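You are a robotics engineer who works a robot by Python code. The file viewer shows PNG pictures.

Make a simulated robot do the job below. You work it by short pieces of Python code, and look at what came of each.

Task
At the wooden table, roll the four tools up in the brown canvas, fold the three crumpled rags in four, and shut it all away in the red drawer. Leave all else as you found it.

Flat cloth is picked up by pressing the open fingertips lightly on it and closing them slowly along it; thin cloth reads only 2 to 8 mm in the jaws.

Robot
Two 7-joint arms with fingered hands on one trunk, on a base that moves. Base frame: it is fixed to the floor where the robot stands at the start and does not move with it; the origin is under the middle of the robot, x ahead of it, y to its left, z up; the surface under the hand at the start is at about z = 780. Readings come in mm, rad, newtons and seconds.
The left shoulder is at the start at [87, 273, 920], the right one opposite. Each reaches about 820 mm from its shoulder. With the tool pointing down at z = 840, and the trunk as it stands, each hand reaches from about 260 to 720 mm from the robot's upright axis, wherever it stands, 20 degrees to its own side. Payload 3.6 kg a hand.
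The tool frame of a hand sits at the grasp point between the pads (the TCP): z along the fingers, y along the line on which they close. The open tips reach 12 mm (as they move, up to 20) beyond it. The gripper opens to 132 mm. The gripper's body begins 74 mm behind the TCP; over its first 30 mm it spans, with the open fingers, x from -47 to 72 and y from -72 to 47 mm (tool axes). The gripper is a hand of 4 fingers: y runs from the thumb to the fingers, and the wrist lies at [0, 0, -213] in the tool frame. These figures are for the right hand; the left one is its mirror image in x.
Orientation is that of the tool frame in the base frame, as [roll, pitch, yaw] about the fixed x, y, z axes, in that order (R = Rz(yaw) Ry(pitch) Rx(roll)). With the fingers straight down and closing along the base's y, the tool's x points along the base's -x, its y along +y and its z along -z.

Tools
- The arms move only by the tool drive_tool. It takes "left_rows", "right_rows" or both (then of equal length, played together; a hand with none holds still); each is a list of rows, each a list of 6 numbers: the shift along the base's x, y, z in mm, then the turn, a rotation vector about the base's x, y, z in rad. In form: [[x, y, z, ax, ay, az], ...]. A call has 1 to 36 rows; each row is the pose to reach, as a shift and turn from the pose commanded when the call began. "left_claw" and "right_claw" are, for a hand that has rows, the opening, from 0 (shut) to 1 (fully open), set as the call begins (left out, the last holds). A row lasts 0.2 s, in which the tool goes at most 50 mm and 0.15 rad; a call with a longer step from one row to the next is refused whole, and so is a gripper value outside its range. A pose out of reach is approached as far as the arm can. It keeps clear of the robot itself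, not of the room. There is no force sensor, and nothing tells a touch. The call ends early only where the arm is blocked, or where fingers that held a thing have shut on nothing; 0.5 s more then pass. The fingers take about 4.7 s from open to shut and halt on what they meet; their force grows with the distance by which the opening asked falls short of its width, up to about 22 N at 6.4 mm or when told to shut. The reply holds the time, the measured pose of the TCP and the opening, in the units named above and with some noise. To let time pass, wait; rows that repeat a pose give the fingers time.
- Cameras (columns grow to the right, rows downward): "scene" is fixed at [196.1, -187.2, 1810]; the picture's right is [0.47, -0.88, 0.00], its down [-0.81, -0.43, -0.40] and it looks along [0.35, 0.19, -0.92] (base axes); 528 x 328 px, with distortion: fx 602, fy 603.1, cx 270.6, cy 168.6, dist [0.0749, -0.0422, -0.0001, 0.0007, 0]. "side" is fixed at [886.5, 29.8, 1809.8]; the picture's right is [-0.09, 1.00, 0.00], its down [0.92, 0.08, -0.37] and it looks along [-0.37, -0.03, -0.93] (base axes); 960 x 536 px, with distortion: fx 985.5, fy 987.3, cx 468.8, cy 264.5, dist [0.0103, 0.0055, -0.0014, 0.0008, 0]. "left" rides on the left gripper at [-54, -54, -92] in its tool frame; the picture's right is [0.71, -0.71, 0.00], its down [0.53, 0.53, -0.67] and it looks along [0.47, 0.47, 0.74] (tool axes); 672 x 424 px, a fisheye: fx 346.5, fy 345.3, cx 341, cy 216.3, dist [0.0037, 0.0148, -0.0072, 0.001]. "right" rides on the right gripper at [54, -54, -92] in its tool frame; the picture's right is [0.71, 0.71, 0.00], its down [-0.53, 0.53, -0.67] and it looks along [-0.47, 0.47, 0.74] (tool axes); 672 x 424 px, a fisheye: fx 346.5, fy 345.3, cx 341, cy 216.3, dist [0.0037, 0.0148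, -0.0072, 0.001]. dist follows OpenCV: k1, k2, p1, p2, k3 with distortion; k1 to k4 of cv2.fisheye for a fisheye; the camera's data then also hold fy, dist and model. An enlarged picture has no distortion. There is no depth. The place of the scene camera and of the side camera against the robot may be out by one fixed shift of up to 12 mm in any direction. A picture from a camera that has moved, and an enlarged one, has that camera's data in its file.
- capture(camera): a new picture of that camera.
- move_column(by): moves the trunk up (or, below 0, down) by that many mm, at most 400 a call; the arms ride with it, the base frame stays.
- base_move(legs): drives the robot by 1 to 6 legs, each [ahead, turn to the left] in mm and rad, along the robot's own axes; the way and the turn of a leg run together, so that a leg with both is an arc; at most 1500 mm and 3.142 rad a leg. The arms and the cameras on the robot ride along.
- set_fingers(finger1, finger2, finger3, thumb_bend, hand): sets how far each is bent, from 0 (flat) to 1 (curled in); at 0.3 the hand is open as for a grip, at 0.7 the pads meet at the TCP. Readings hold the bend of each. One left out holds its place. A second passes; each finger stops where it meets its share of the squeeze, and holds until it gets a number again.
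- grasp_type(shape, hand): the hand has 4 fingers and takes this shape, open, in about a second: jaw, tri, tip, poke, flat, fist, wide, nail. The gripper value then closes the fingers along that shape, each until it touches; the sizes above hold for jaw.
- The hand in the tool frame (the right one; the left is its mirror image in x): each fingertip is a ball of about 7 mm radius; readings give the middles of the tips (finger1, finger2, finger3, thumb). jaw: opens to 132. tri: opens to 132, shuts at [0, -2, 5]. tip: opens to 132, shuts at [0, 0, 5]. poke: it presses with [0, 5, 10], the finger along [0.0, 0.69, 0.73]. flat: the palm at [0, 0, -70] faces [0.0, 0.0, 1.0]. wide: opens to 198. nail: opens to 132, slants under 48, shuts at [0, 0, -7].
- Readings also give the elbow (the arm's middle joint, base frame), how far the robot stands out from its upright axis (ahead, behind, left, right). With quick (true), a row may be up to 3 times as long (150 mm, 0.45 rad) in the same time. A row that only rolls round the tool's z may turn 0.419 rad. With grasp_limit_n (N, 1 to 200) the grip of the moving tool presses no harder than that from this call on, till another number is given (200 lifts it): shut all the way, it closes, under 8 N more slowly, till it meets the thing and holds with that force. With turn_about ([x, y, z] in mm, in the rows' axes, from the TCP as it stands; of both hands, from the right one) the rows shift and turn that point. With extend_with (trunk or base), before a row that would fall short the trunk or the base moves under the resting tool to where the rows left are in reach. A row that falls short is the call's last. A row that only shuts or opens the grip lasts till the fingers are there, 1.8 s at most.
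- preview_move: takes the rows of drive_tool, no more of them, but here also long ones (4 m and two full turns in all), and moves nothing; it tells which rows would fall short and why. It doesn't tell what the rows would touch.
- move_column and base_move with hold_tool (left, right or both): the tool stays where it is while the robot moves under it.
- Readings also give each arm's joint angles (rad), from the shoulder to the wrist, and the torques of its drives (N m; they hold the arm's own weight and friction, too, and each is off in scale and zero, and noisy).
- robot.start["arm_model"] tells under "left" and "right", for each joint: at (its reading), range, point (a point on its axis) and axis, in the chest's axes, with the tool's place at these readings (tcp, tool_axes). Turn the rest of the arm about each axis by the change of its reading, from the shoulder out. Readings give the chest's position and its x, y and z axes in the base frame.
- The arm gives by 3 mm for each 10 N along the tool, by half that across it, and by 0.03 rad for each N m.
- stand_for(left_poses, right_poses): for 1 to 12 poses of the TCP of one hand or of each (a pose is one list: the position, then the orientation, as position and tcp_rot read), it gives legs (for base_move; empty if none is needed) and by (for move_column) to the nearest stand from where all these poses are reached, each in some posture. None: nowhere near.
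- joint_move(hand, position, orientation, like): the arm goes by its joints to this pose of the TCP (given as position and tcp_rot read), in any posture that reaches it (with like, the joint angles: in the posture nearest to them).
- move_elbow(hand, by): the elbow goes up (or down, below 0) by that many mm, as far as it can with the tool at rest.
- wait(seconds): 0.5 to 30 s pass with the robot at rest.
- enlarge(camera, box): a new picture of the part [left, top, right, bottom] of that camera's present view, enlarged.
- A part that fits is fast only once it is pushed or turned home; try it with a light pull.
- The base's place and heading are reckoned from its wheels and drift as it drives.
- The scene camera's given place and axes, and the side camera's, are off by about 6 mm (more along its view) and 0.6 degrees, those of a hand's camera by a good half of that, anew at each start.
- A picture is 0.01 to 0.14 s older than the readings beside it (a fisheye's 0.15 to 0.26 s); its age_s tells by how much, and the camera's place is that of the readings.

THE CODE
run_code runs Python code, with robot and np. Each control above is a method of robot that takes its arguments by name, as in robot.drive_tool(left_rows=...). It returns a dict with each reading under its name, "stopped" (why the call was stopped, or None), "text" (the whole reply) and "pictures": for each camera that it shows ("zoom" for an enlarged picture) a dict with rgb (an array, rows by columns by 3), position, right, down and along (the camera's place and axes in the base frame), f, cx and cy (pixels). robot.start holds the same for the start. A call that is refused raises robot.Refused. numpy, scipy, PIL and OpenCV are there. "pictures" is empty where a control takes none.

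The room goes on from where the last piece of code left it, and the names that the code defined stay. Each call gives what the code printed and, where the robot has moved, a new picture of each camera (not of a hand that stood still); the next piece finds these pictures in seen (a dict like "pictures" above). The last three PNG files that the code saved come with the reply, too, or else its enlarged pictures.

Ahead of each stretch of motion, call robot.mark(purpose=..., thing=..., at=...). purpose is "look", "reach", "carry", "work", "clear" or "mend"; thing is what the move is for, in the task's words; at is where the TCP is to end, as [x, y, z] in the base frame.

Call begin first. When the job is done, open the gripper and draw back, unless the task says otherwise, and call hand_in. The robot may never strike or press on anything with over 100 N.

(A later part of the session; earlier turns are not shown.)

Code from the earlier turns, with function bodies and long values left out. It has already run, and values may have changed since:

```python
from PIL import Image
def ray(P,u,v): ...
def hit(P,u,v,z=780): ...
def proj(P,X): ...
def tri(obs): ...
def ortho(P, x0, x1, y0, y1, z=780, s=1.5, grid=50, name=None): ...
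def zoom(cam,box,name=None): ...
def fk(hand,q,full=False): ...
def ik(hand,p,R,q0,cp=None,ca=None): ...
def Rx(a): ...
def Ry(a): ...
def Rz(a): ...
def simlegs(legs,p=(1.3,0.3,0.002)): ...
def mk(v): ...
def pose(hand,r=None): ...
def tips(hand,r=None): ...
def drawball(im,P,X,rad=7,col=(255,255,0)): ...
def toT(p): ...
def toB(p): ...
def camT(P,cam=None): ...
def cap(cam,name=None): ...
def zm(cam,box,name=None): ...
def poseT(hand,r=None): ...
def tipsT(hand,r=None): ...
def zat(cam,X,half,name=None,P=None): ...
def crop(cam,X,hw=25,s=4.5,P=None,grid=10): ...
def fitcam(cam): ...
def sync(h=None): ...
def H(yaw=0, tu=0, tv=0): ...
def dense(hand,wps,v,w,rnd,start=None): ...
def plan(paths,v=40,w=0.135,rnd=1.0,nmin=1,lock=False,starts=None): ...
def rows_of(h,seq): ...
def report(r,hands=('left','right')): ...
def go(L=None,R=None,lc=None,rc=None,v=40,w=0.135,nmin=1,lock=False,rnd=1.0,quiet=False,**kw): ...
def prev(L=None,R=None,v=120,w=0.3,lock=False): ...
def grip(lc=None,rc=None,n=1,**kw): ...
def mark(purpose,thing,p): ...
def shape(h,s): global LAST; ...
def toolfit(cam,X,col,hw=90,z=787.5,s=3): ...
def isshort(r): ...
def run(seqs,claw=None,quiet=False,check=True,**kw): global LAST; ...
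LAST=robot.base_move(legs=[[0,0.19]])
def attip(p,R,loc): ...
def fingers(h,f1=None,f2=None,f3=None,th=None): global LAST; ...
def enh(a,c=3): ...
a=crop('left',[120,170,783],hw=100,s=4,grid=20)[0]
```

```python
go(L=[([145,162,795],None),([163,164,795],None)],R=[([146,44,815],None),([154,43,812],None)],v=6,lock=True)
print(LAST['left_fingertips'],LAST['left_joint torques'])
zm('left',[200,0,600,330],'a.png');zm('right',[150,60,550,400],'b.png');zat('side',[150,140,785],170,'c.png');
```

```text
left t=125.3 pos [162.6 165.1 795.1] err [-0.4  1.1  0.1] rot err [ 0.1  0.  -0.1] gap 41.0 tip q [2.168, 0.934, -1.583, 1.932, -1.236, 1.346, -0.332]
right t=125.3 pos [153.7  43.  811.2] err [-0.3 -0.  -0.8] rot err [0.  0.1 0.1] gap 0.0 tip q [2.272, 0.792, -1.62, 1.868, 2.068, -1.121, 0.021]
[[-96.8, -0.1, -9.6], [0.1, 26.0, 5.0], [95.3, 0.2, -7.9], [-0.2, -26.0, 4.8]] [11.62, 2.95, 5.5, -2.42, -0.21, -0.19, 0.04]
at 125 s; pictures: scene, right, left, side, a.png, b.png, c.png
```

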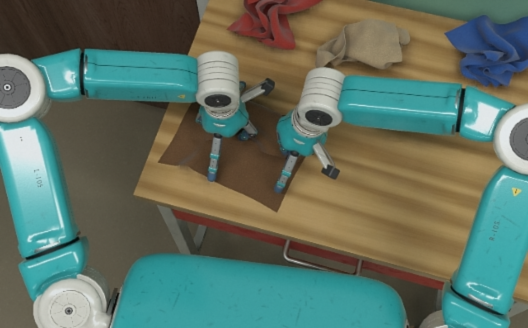

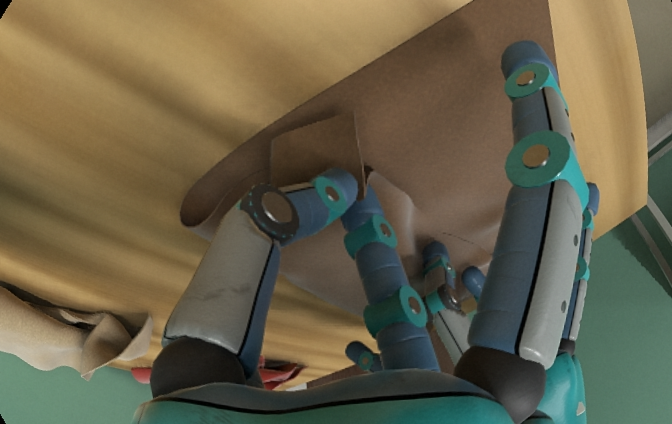

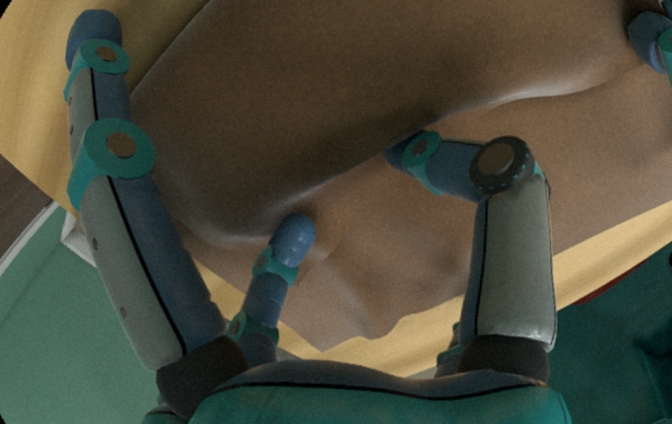

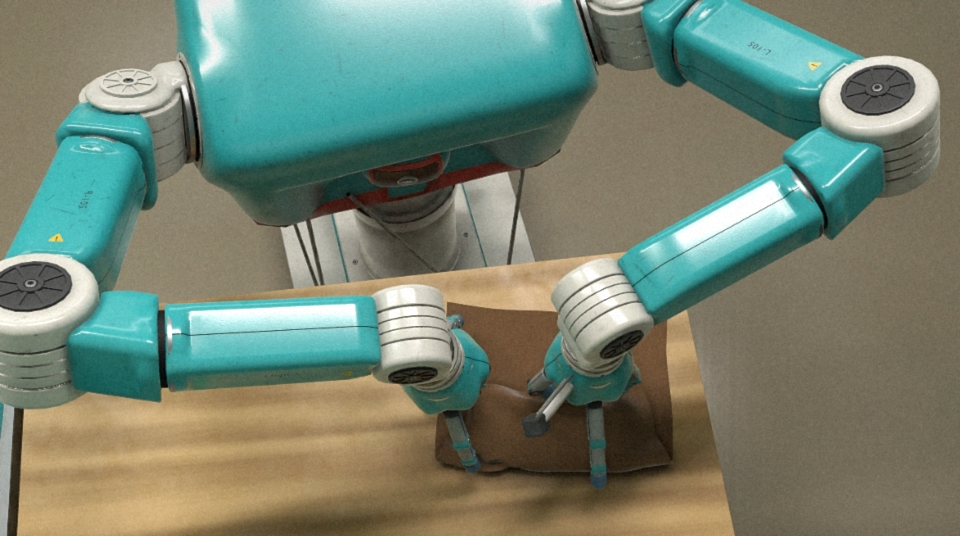

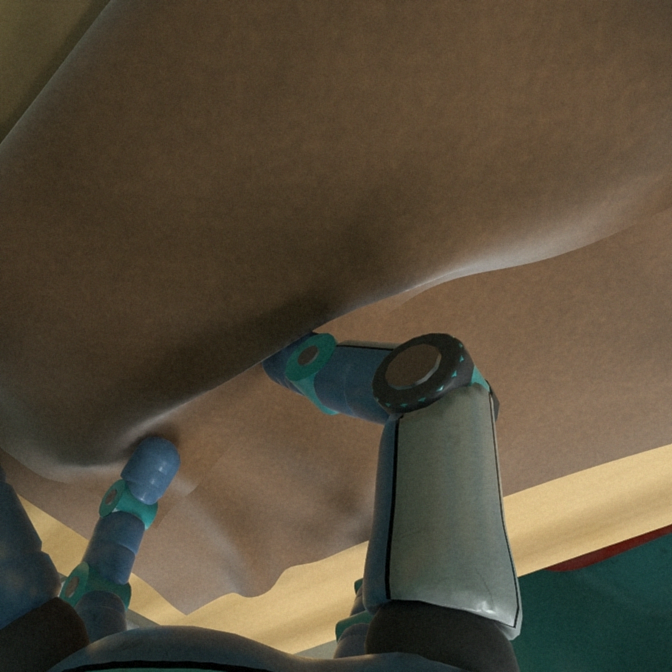

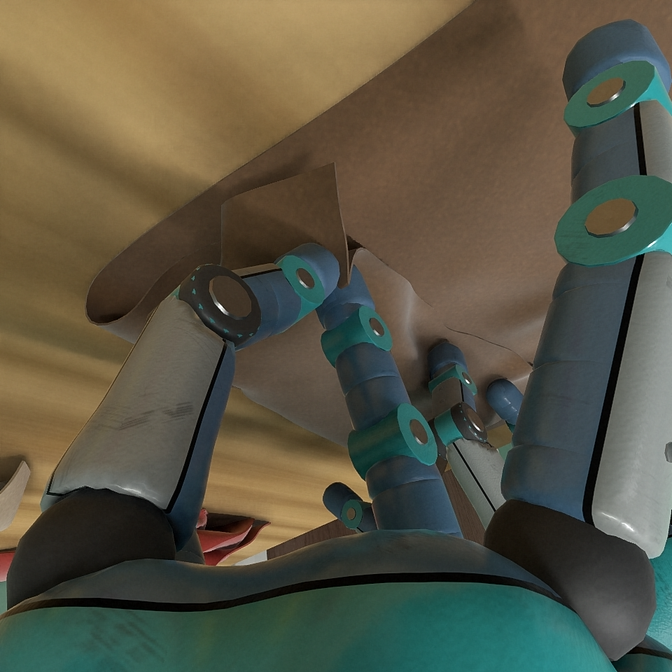

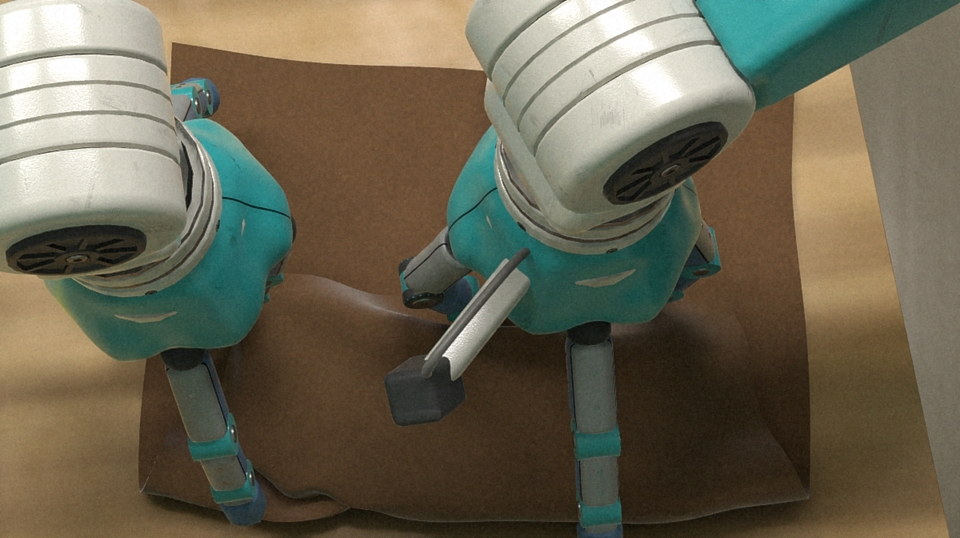

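```python
a=crop('side',[160,140,783],hw=140,s=3.4,grid=20)[0]
Image.fromarray(enh(a,2)[130:]).save('a.png')
a=crop('scene',[160,140,783],hw=140,s=3.4,grid=20)[0]
Image.fromarray(enh(a,2)[130:]).save('b.png')
zm('right',[160,130,420,330],'c.png');
```

```text
at 125 s; pictures: a.png, b.png, c.png
```

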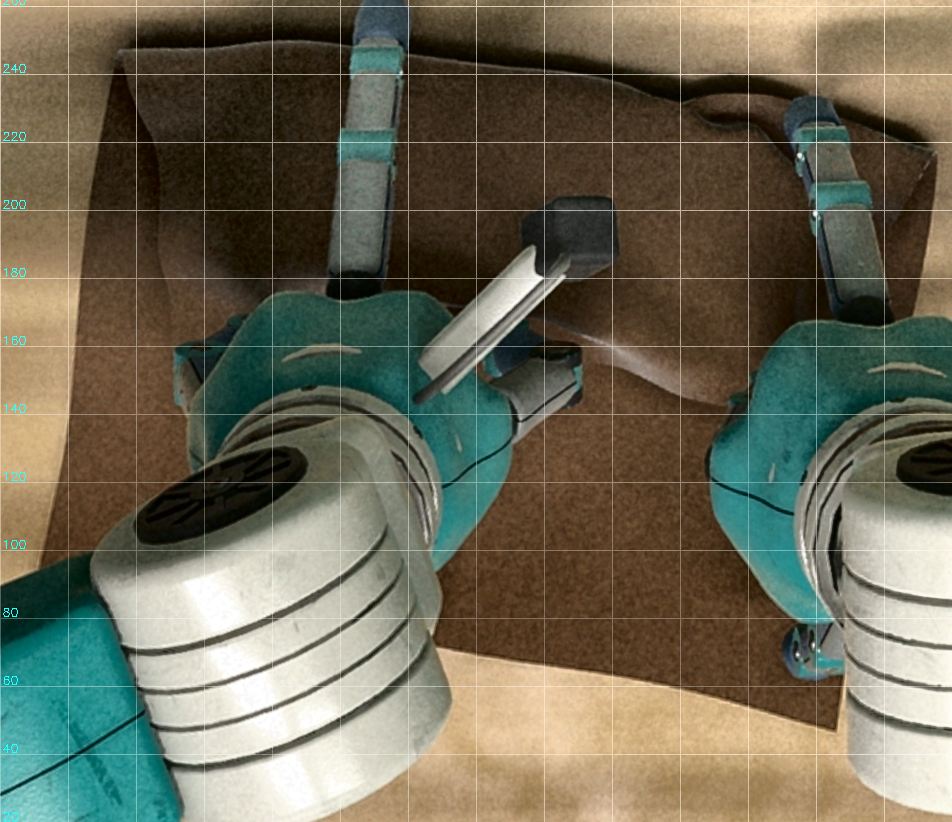

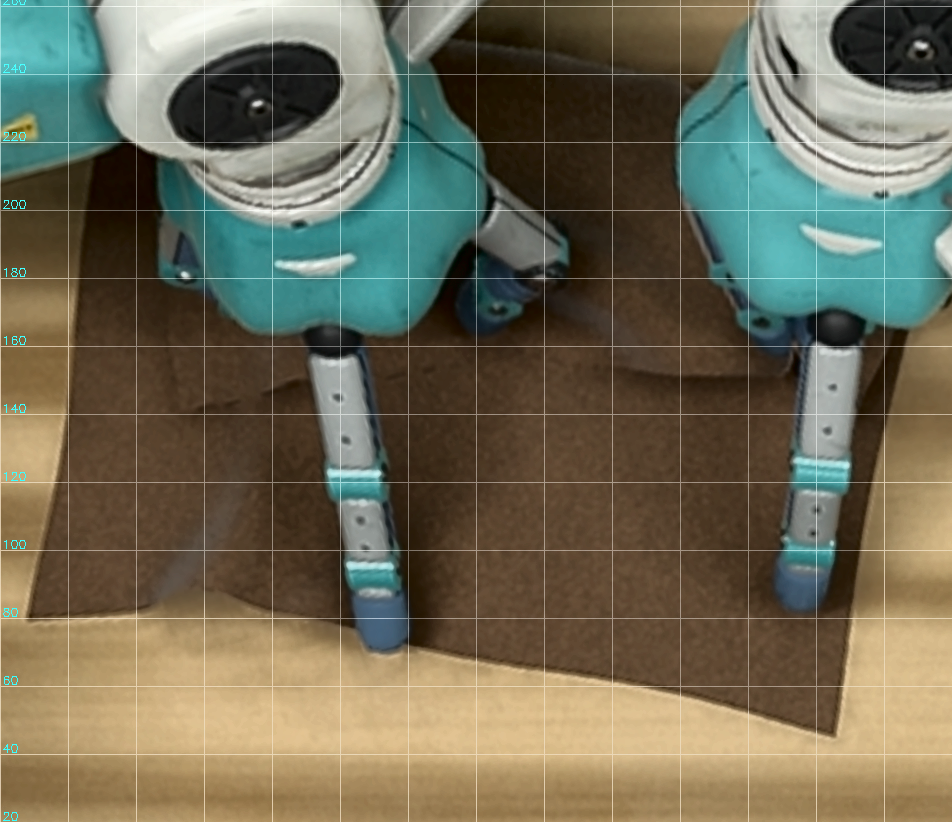

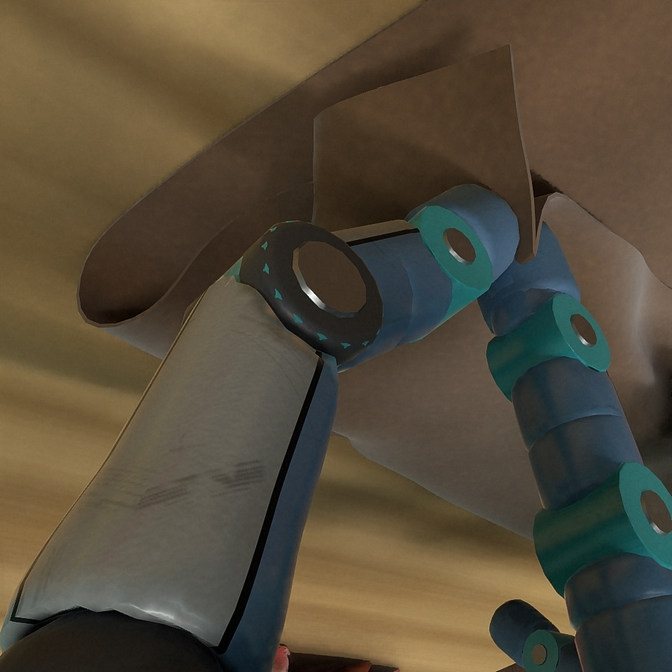

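```python
mark('clear','the flap of the brown canvas',[165,-95,850])
grip(rc=24)
mark('mend','the flap of the brown canvas',[172,164,825])
go(R=[([156,30,840],H(10,0,12)),([170,-95,850],H(45,0,14))],rc=60,v=30)
Zr=zm('right',[240,170,440,350],'a.png')
zat('side',[170,140,785],160,'b.png')
```

```text
right t=126.4 pos [153.6  43.  811.3] err [-0.4 -0.  -0.7] rot err [0.  0.1 0.1] gap 26.8 tip q [2.272, 0.792, -1.62, 1.868, 2.068, -1.121, 0.021]
right t=128.1 pos [169.8 -94.6 849. ] err [-0.2  0.4 -1. ] rot err [ 0.2 -0.   0.1] gap 60.8 tip q [2.124, 1.26, -1.433, 2.079, 2.084, -1.307, -0.951]
at 128 s; pictures: scene, right, side, a.png, b.png
```

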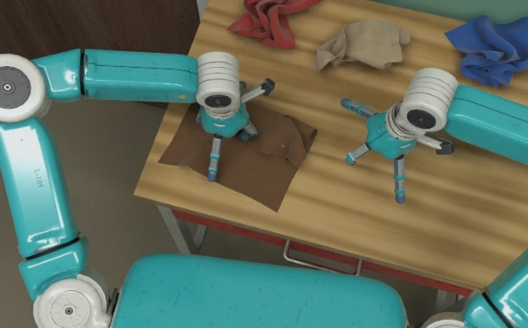

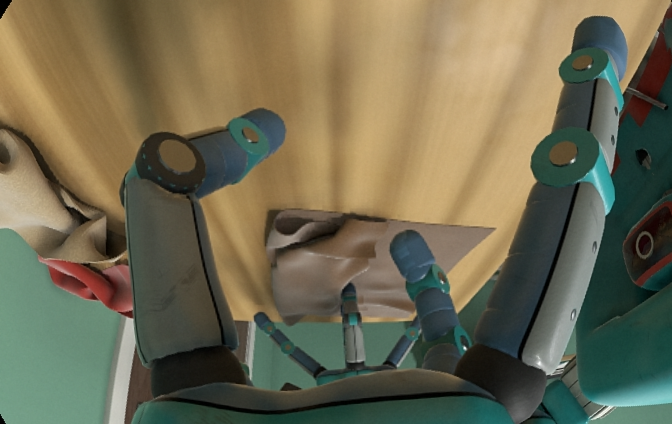

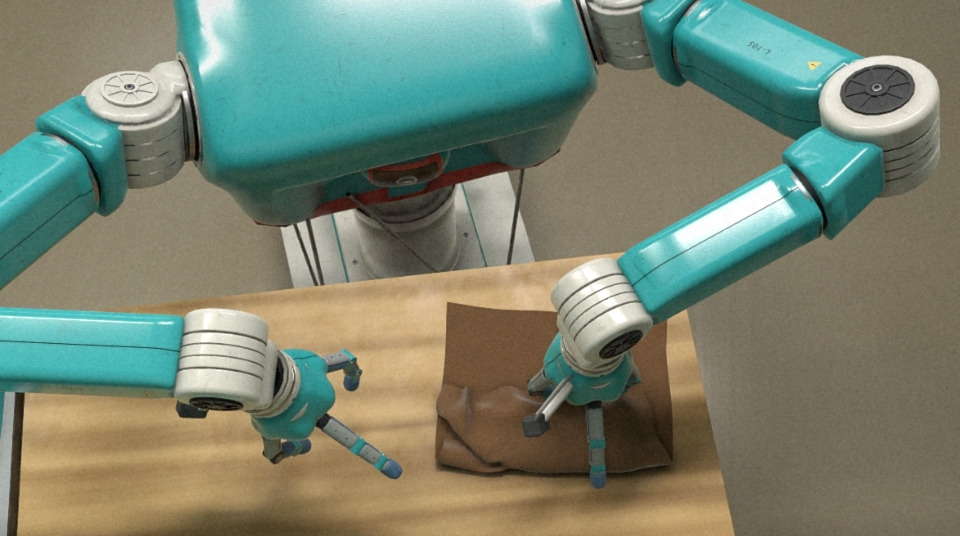

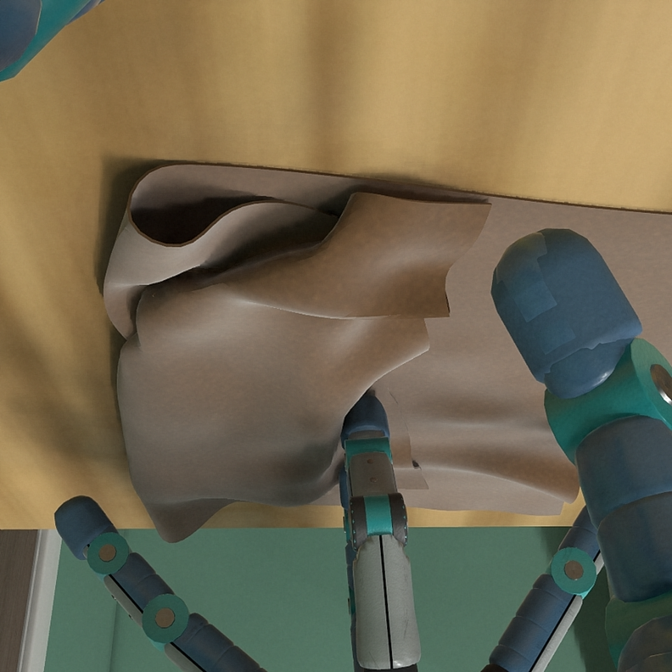

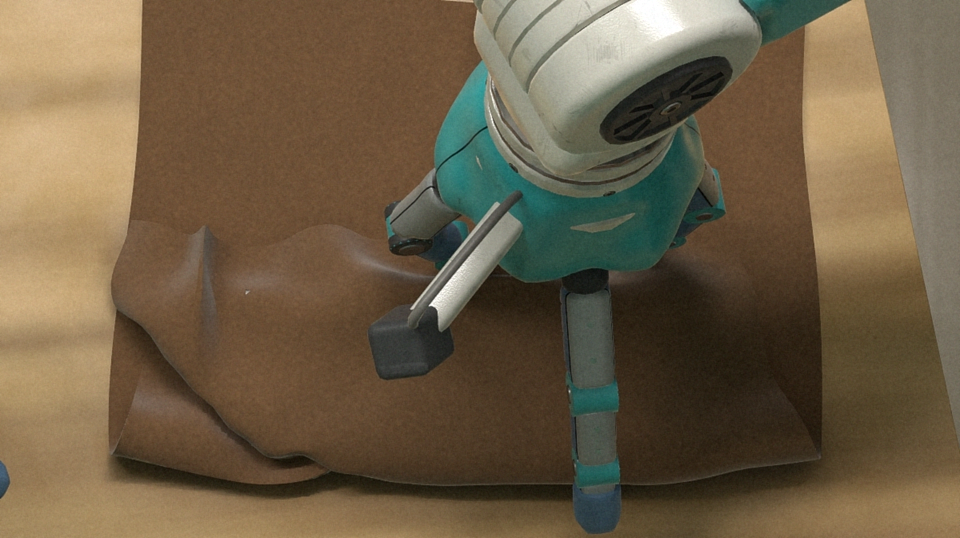

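```python
Zs=zat('side',[170,140,785],160)
print('hump',tri([(Zr,449,316),(Zs,207,226)]))
print('corner',tri([(Zr,491,203),(Zs,130,221)]))
print('bulge',tri([(Zr,429,349),(Zs,328,226)]))
print('tooltip',hit(Zs,247,292,787),hit(Zs,247,292,792))
a=crop('side',[180,140,788],hw=140,s=3.4,grid=20)[0]
Image.fromarray(enh(a,3)[150:700]).save('a.png')
a=crop('left',[180,170,788],hw=90,s=4.5,grid=20)[0]
Image.fromarray(enh(a,3)).save('b.png')
```

```text
hump (array([144.54,  46.22, 798.24]), [2.5, 2.5])
corner (array([135.78,  19.89, 782.18]), [2.3, 2.3])
bulge (array([146.19,  88.66, 787.03]), [2.8, 2.8])
tooltip [169.17  57.61 787.  ] [170.34  57.42 792.  ]
at 128 s; pictures: a.png, b.png
```

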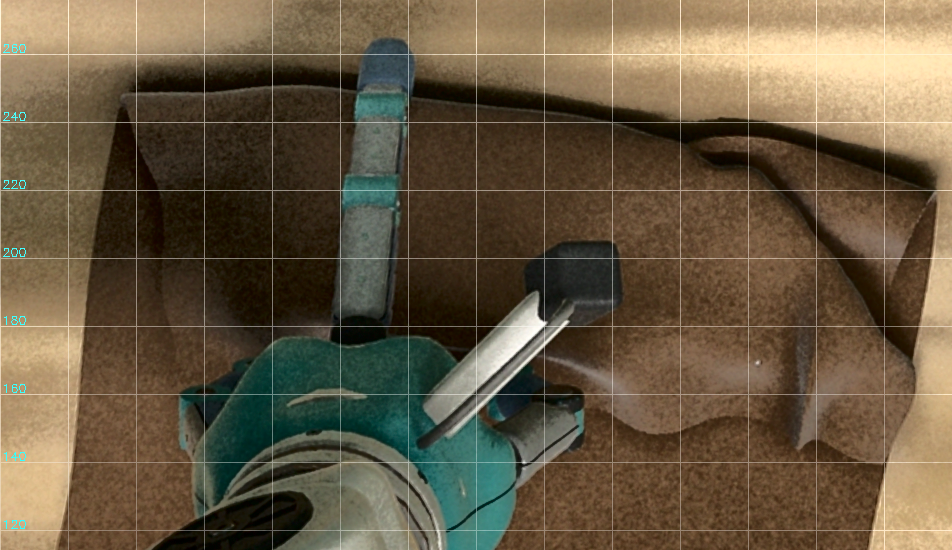

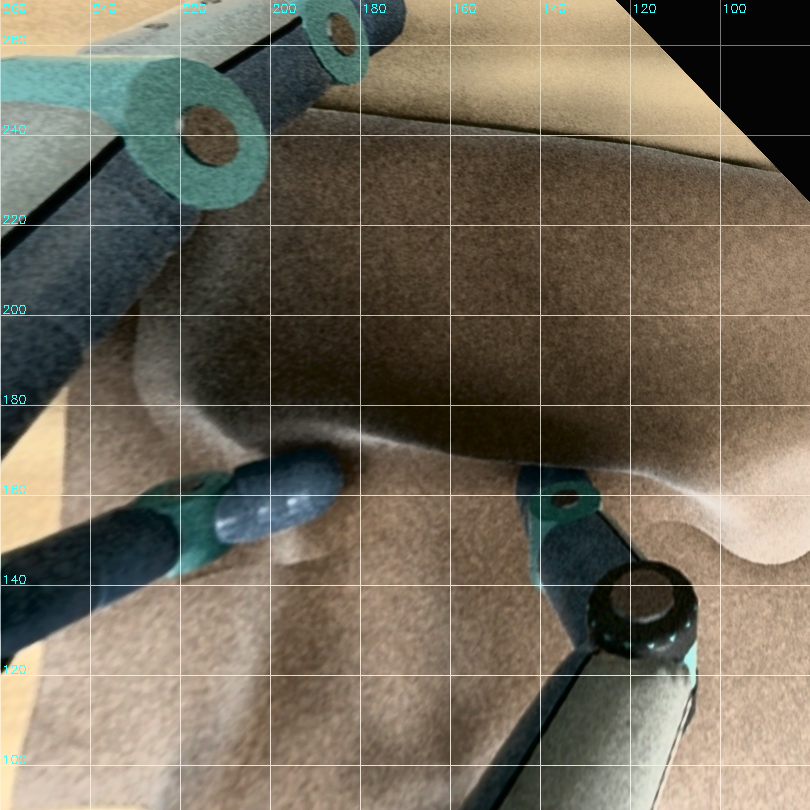

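```python
mark('mend','the flap of the brown canvas',[152,45,798])
go(R=[([156,10,845],H(8,2,10)),([152,43,818],H(0,3,8),14),([152,45,800],None,7)],rc=20,v=30,nmin=10)
zm('right',[200,60,500,330],'a.png')
print(tipsT('right'))
```

```text
right t=130.8 pos [151.6  44.7 799. ] err [-0.4 -0.3 -1. ] rot err [0.1 0.1 0.2] gap 19.6 tip q [2.285, 0.735, -1.634, 1.871, 2.005, -1.154, 0.089]
[[ 57.36  44.19 800.48]
 [151.96  62.8  797.05]
 [244.98  43.71 810.81]
 [152.34  28.47 791.36]]
at 131 s; pictures: scene, right, side, a.png
```

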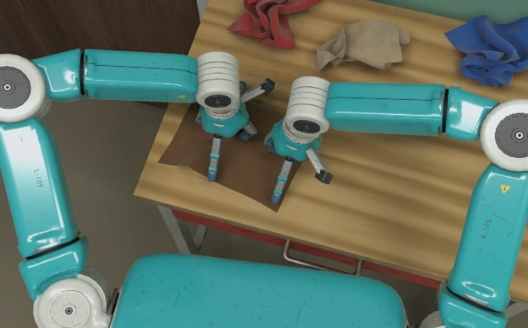

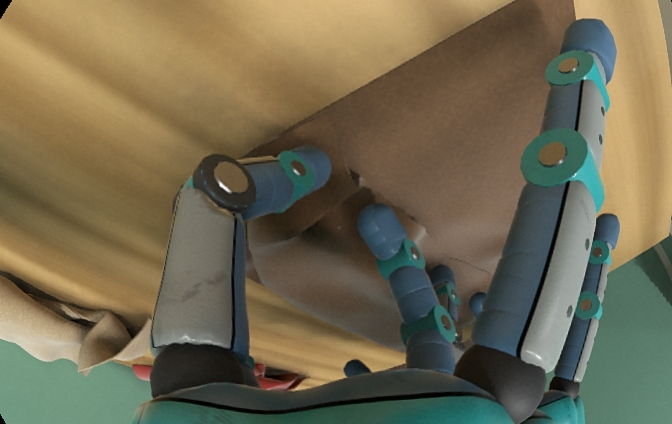

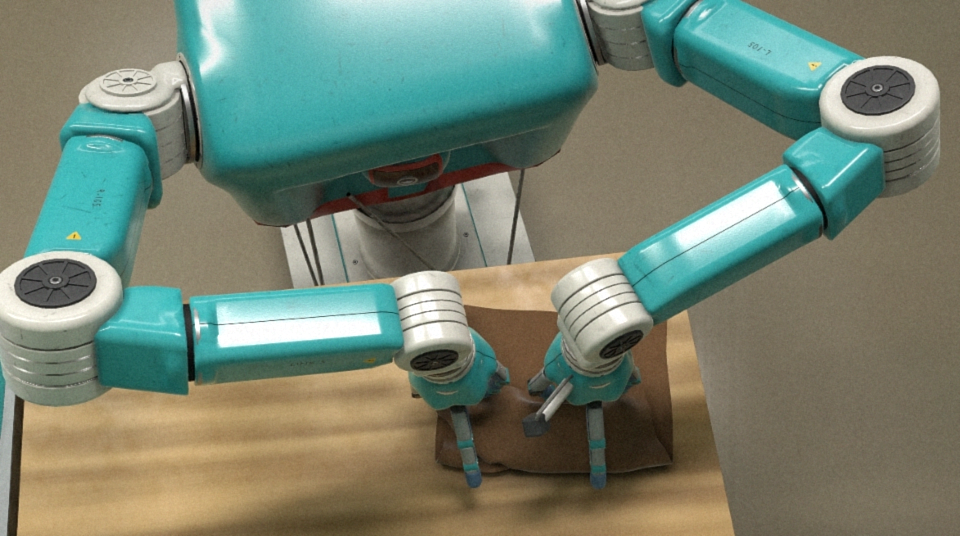

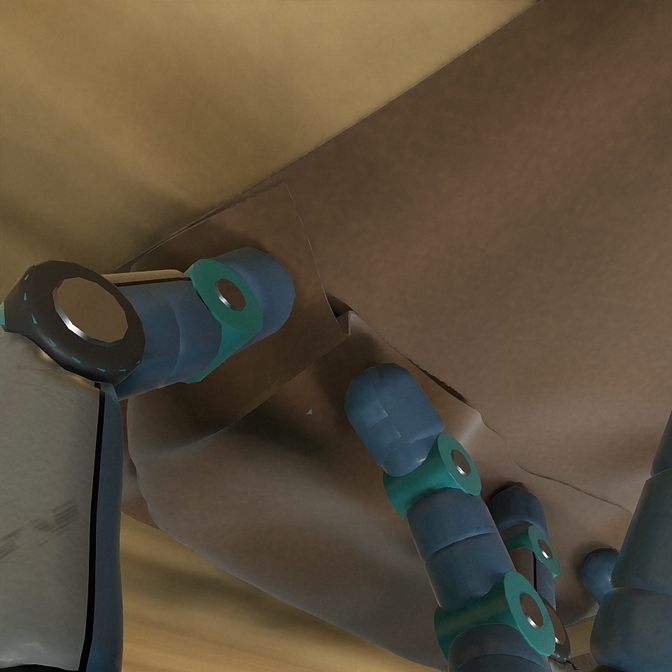

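```python
go(R=[([152,45,798.5],None)],rc=0)
print(LAST['right_bend'],LAST['right_fingertips'])
fingers('right',0,None,0,None)
zm('right',[200,60,500,330],'a.png')
mark('mend','the flap of the brown canvas',[180,164,807])
go(L=[([168,164,802.5],None),([175,164,806.5],None),([181,164,807],None)],R=[([156,47,804],None),([162,48,808],None),([168,49,810],None)],v=5,lock=True)
zm('left',[200,0,600,330],'b.png');zm('right',[150,60,550,400],'c.png');print(LAST['right_bend'],LAST['right_fingertips'])
```

```text
right t=131.4 pos [151.9  45.2 797.5] err [-0.1  0.2 -1. ] rot err [0.1 0.1 0.1] gap 6.4 tip q [2.281, 0.733, -1.634, 1.869, 2.002, -1.152, 0.089]
[0.07, 0.67, 0.07, 0.68] [[94.0, 0.3, -6.3], [0.4, 10.7, 6.3], [-93.9, 0.0, -7.1], [-0.3, -10.2, 4.9]]
right t 132.8 None [0.03, 0.68, 0.04, 0.7] [[98.1, -0.1, -10.4], [0.2, 6.7, 6.9], [-96.1, -0.2, -10.5], [-0.4, -6.0, 7.4]] gap 83.2 [-0.24  0.21 -0.7 ]
left t=134.2 pos [180.2 165.5 807.7] err [-0.8  1.5  0.7] rot err [ 0.1  0.  -0.1] gap 39.6 tip q [2.169, 0.915, -1.573, 1.848, -1.216, 1.379, -0.391]
right t=134.2 pos [167.8  49.3 809.2] err [-0.2  0.3 -0.8] rot err [0.1 0.1 0.2] gap 88.4 fingers q [2.285, 0.724, -1.634, 1.794, 2.032, -1.182, 0.024]
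[0.0, 0.68, 0.0, 0.7] [[101.2, 0.5, -14.4], [0.2, 6.7, 6.9], [-100.6, 0.1, -13.5], [-0.4, -6.0, 7.4]]
at 134 s; pictures: scene, right, left, side, a.png, b.png, c.png
```

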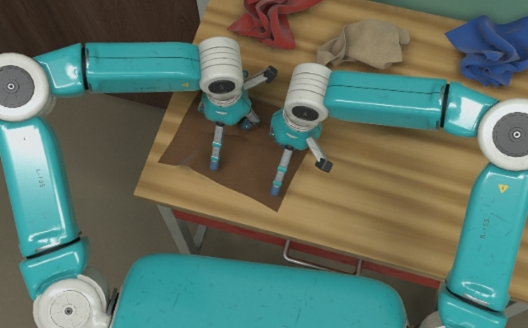

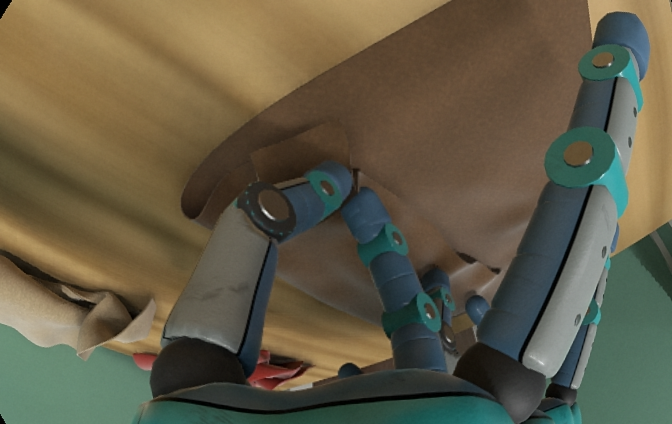

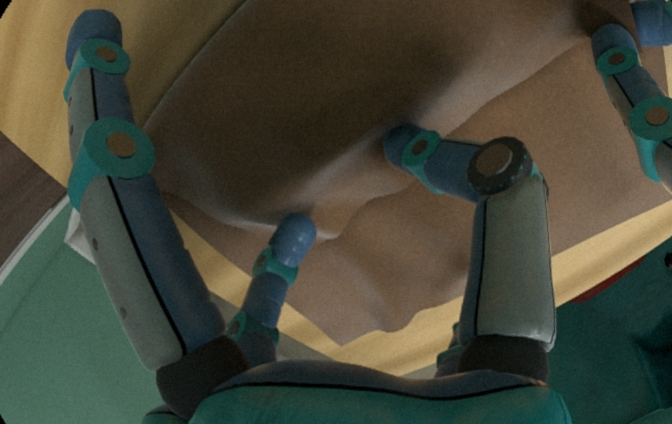

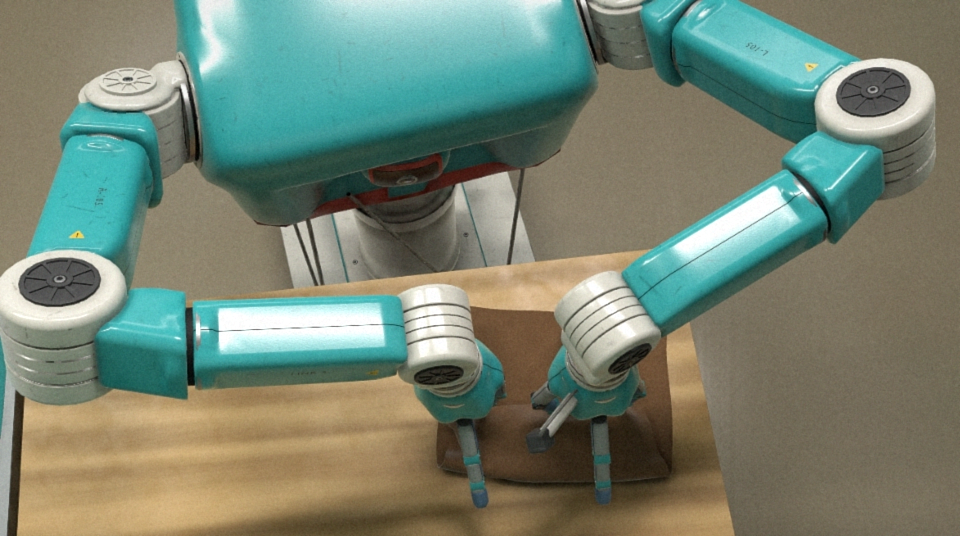

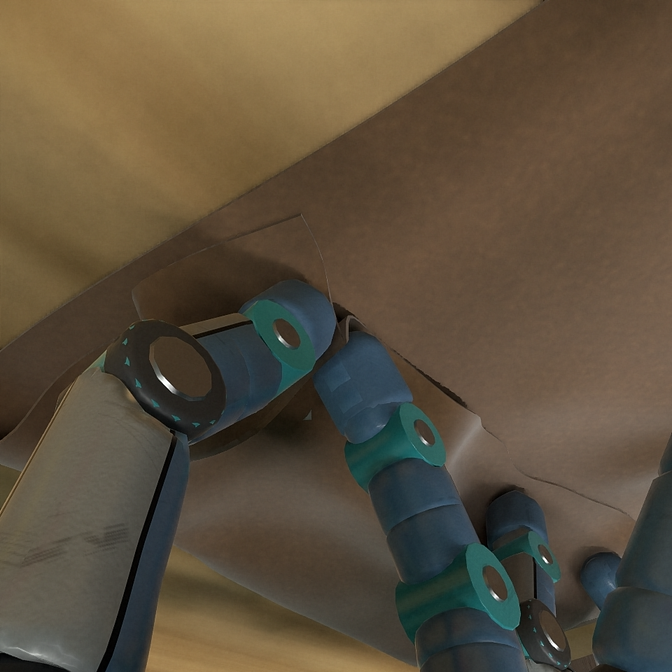

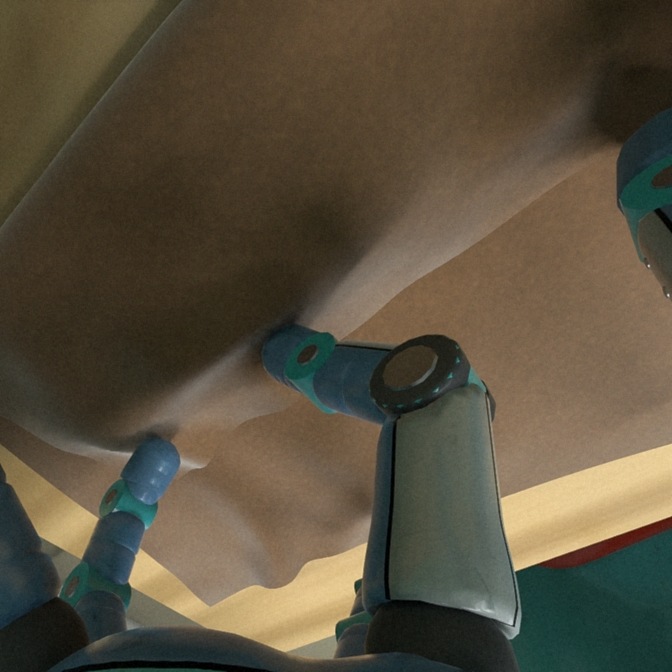

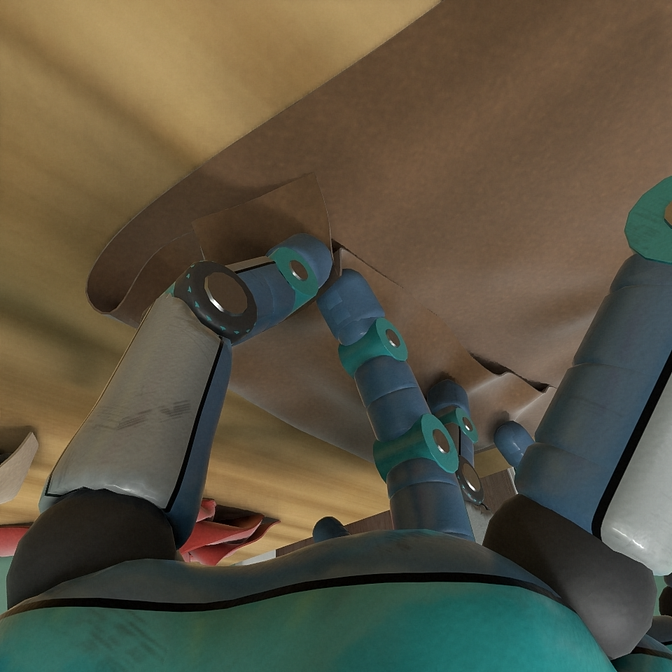

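```python
mark('work','the edge of the brown canvas, down in front of the tools',[167,160,795])
go(L=[([178,163,814],None),([166,160,812],H(0,4)),([163,160,803],None),([166,160,797],None)],R=[([172,49,810],None),([176,49,809],None),([176,49,808],None),([176,49,807],None)],v=6,lock=True)
fingers('left',0,None,0.57,None)
zm('left',[200,0,600,330],'b.png');zm('right',[250,130,550,400],'c.png');print(tipsT('left'))
```

```text
left t=136.1 pos [165.8 161.  796.7] err [-0.2  1.  -0.3] rot err [-0.2  0.1 -0.1] gap 39.8 tip q [2.176, 0.915, -1.593, 1.899, -1.206, 1.346, -0.354]
right t=136.1 pos [175.8  49.1 806. ] err [-0.2  0.1 -1. ] rot err [0.1 0.1 0.2] gap 88.4 fingers q [2.271, 0.721, -1.635, 1.772, 2.025, -1.187, 0.003]
left t 137.4 None [0.0, 0.58, 0.34, 0.58] [[-99.0, 0.2, -12.1], [0.1, 26.0, 5.0], [63.3, 0.3, 10.0], [0.1, -27.0, 4.8]] gap 88.6 [-0.81  0.81  1.2 ]
[[263.19 160.89 816.7 ]
 [165.45 186.8  793.16]
 [102.67 161.18 784.11]
 [165.36 133.8  793.45]]
at 138 s; pictures: scene, right, left, side, b.png, c.png
```

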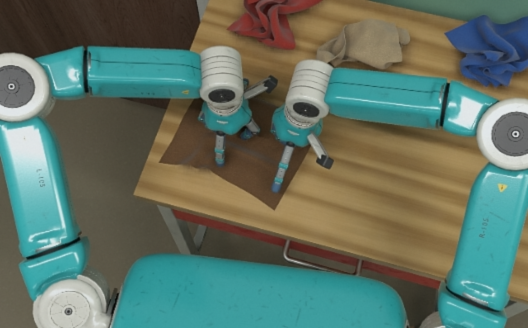

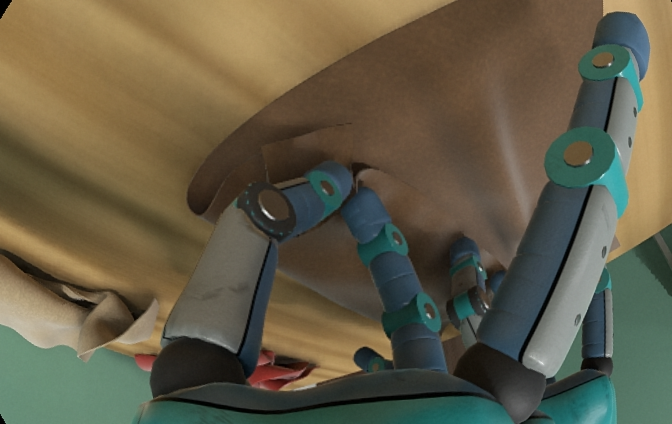

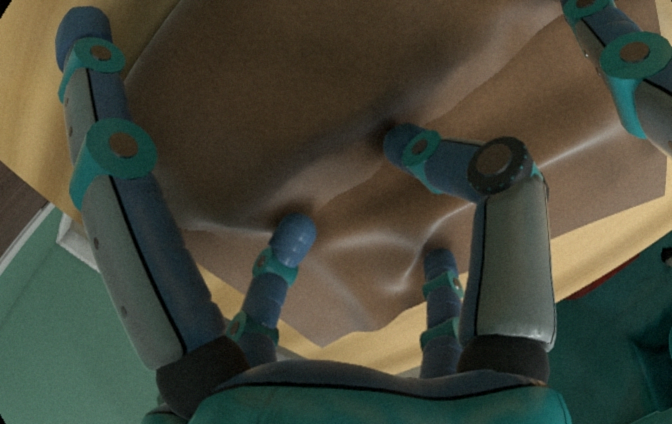

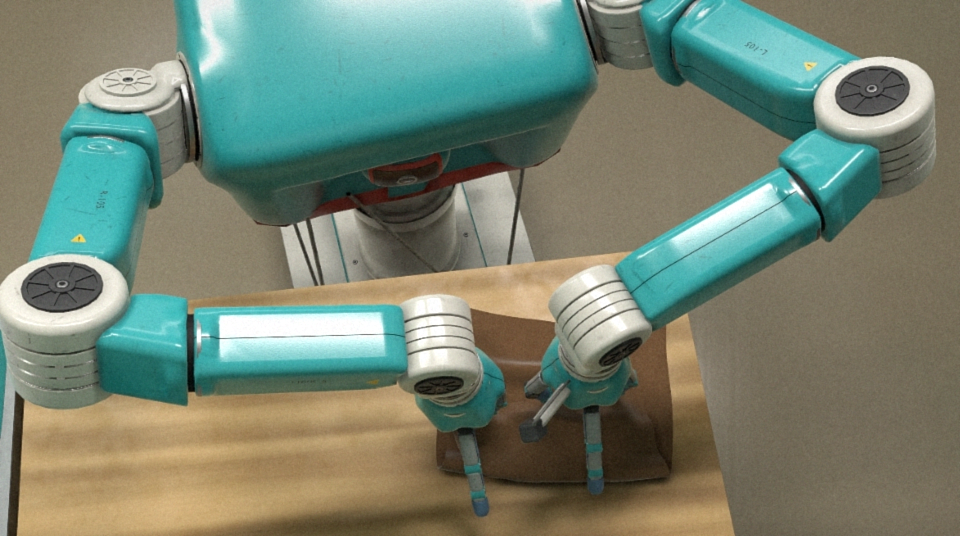

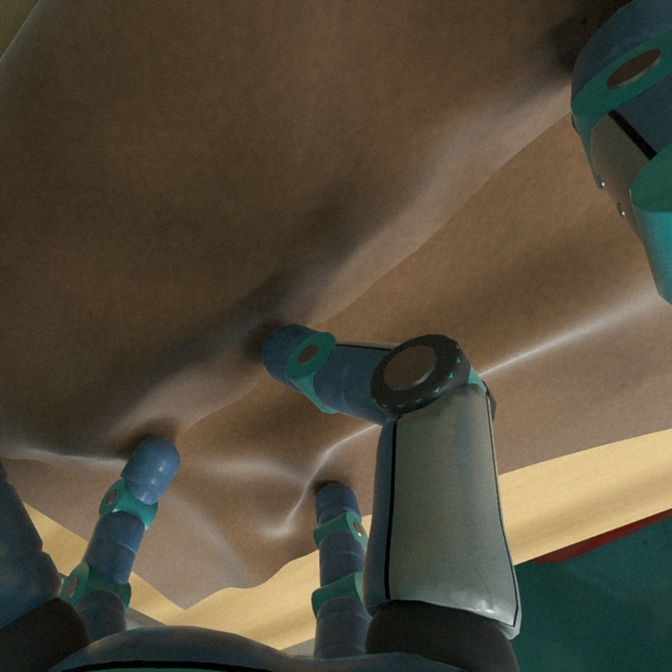

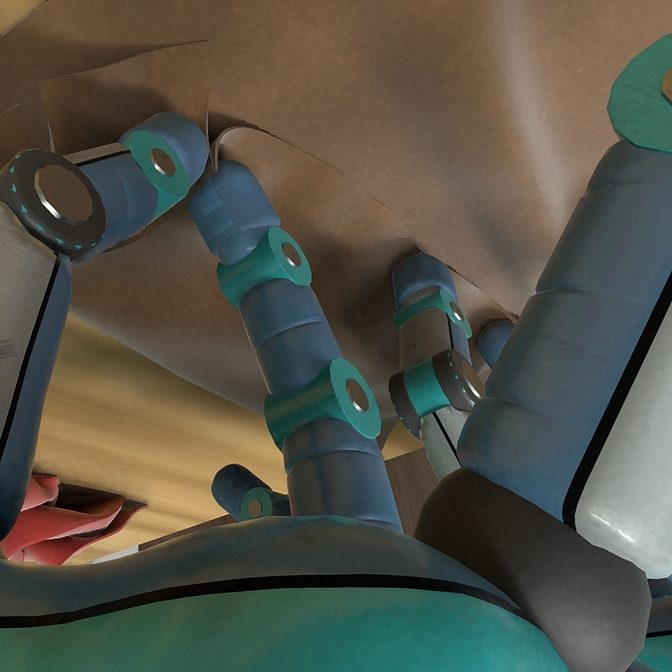

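```python
go(L=[([166,160,797.5],H(0,-6))],w=0.06,nmin=5)
fingers('left',0,None,0.56,None)
zm('left',[200,0,600,330],'b.png');print(tipsT('left'))
```

```text
left t=139.1 pos [165.8 160.5 797.4] err [-0.2  0.5 -0.1] rot err [-0.3 -0.1 -0. ] gap 88.6 fingers q [2.135, 0.859, -1.576, 1.74, -1.065, 1.459, -0.473]
left t 140.2 None [0.0, 0.58, 0.56, 0.58] [[-99.0, 0.2, -12.1], [0.1, 26.0, 5.0], [30.0, -0.1, 4.4], [0.1, -27.0, 4.8]] gap 88.6 [-0.15  0.57 -0.2 ]
[[265.57 160.87 799.16]
 [165.21 186.55 792.24]
 [135.56 160.44 796.01]
 [165.28 133.55 792.63]]
at 140 s; pictures: scene, left, side, b.png
```

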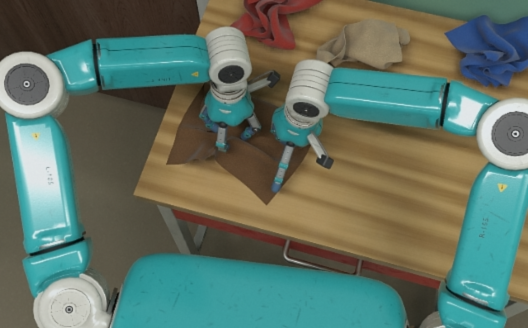

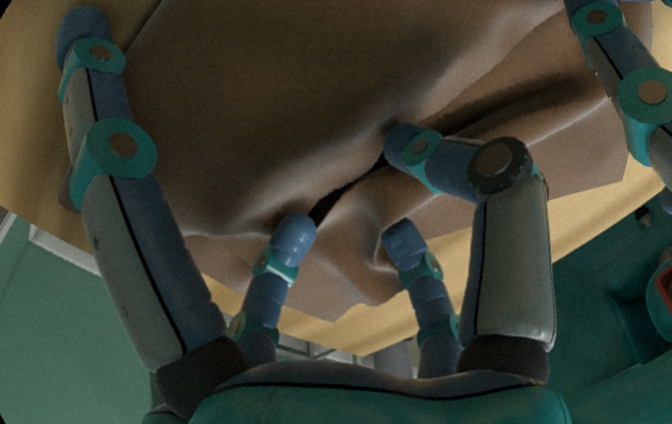

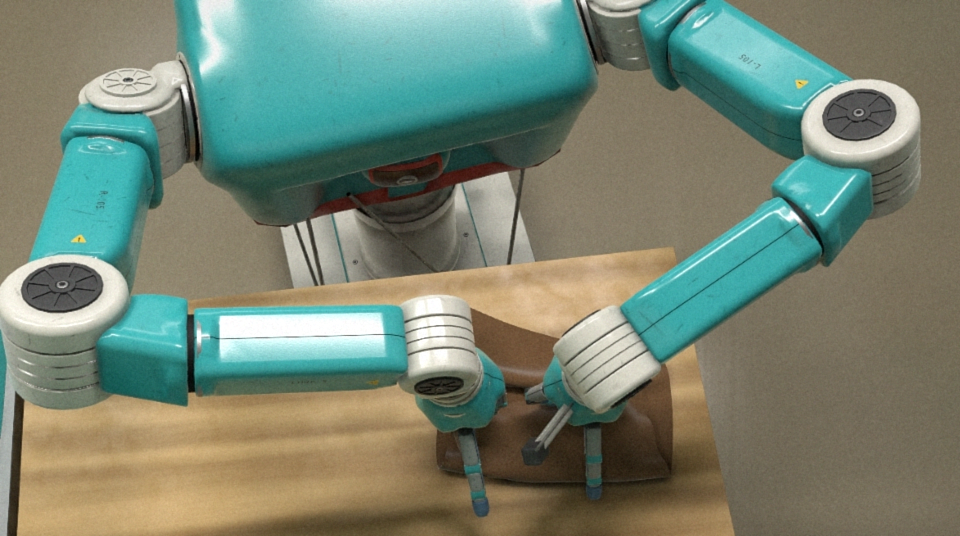

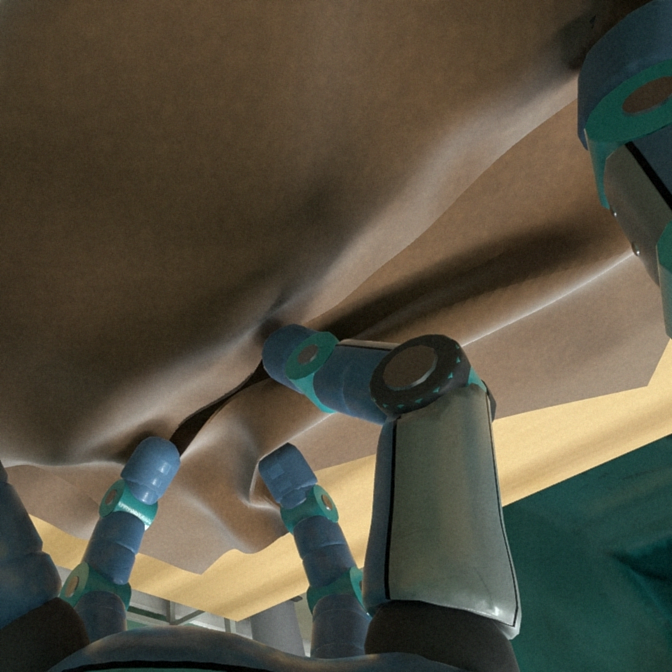

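```python
mark('work','the brown canvas, drawn tight round the tools',[167,160,792])
go(L=[([167,160,792],H(0,4.5))],w=0.06,nmin=4)
print(tipsT('left'))
fingers('left',0,None,0.3,None)
LAST=robot.wait(seconds=0.6)
zm('left',[200,0,600,330],'b.png');print(tipsT('left'),LAST['left_bend']);zat('side',[150,140,785],170,'c.png');
```

```text
left t=141.3 pos [166.1 160.5 793.8] err [-0.9  0.5  1.8] rot err [-0.   0.  -0.1] gap 88.6 fingers q [2.164, 0.913, -1.59, 1.904, -1.227, 1.342, -0.342]
[[263.9  160.48 813.58]
 [166.5  186.51 788.79]
 [136.58 160.48 787.08]
 [166.35 133.51 789.02]]
left t 142.3 None [0.0, 0.58, 0.47, 0.58] [[-99.0, 0.2, -12.1], [0.1, 26.0, 5.0], [44.4, -0.3, 5.8], [0.1, -27.0, 4.8]] gap 88.6 [0.23 0.79 2.7 ]
[[265.   160.99 814.29]
 [167.4  186.81 790.06]
 [119.04 161.42 784.81]
 [167.36 133.81 790.35]] [0.0, 0.58, 0.44, 0.58]
at 143 s; pictures: scene, left, side, b.png, c.png
```

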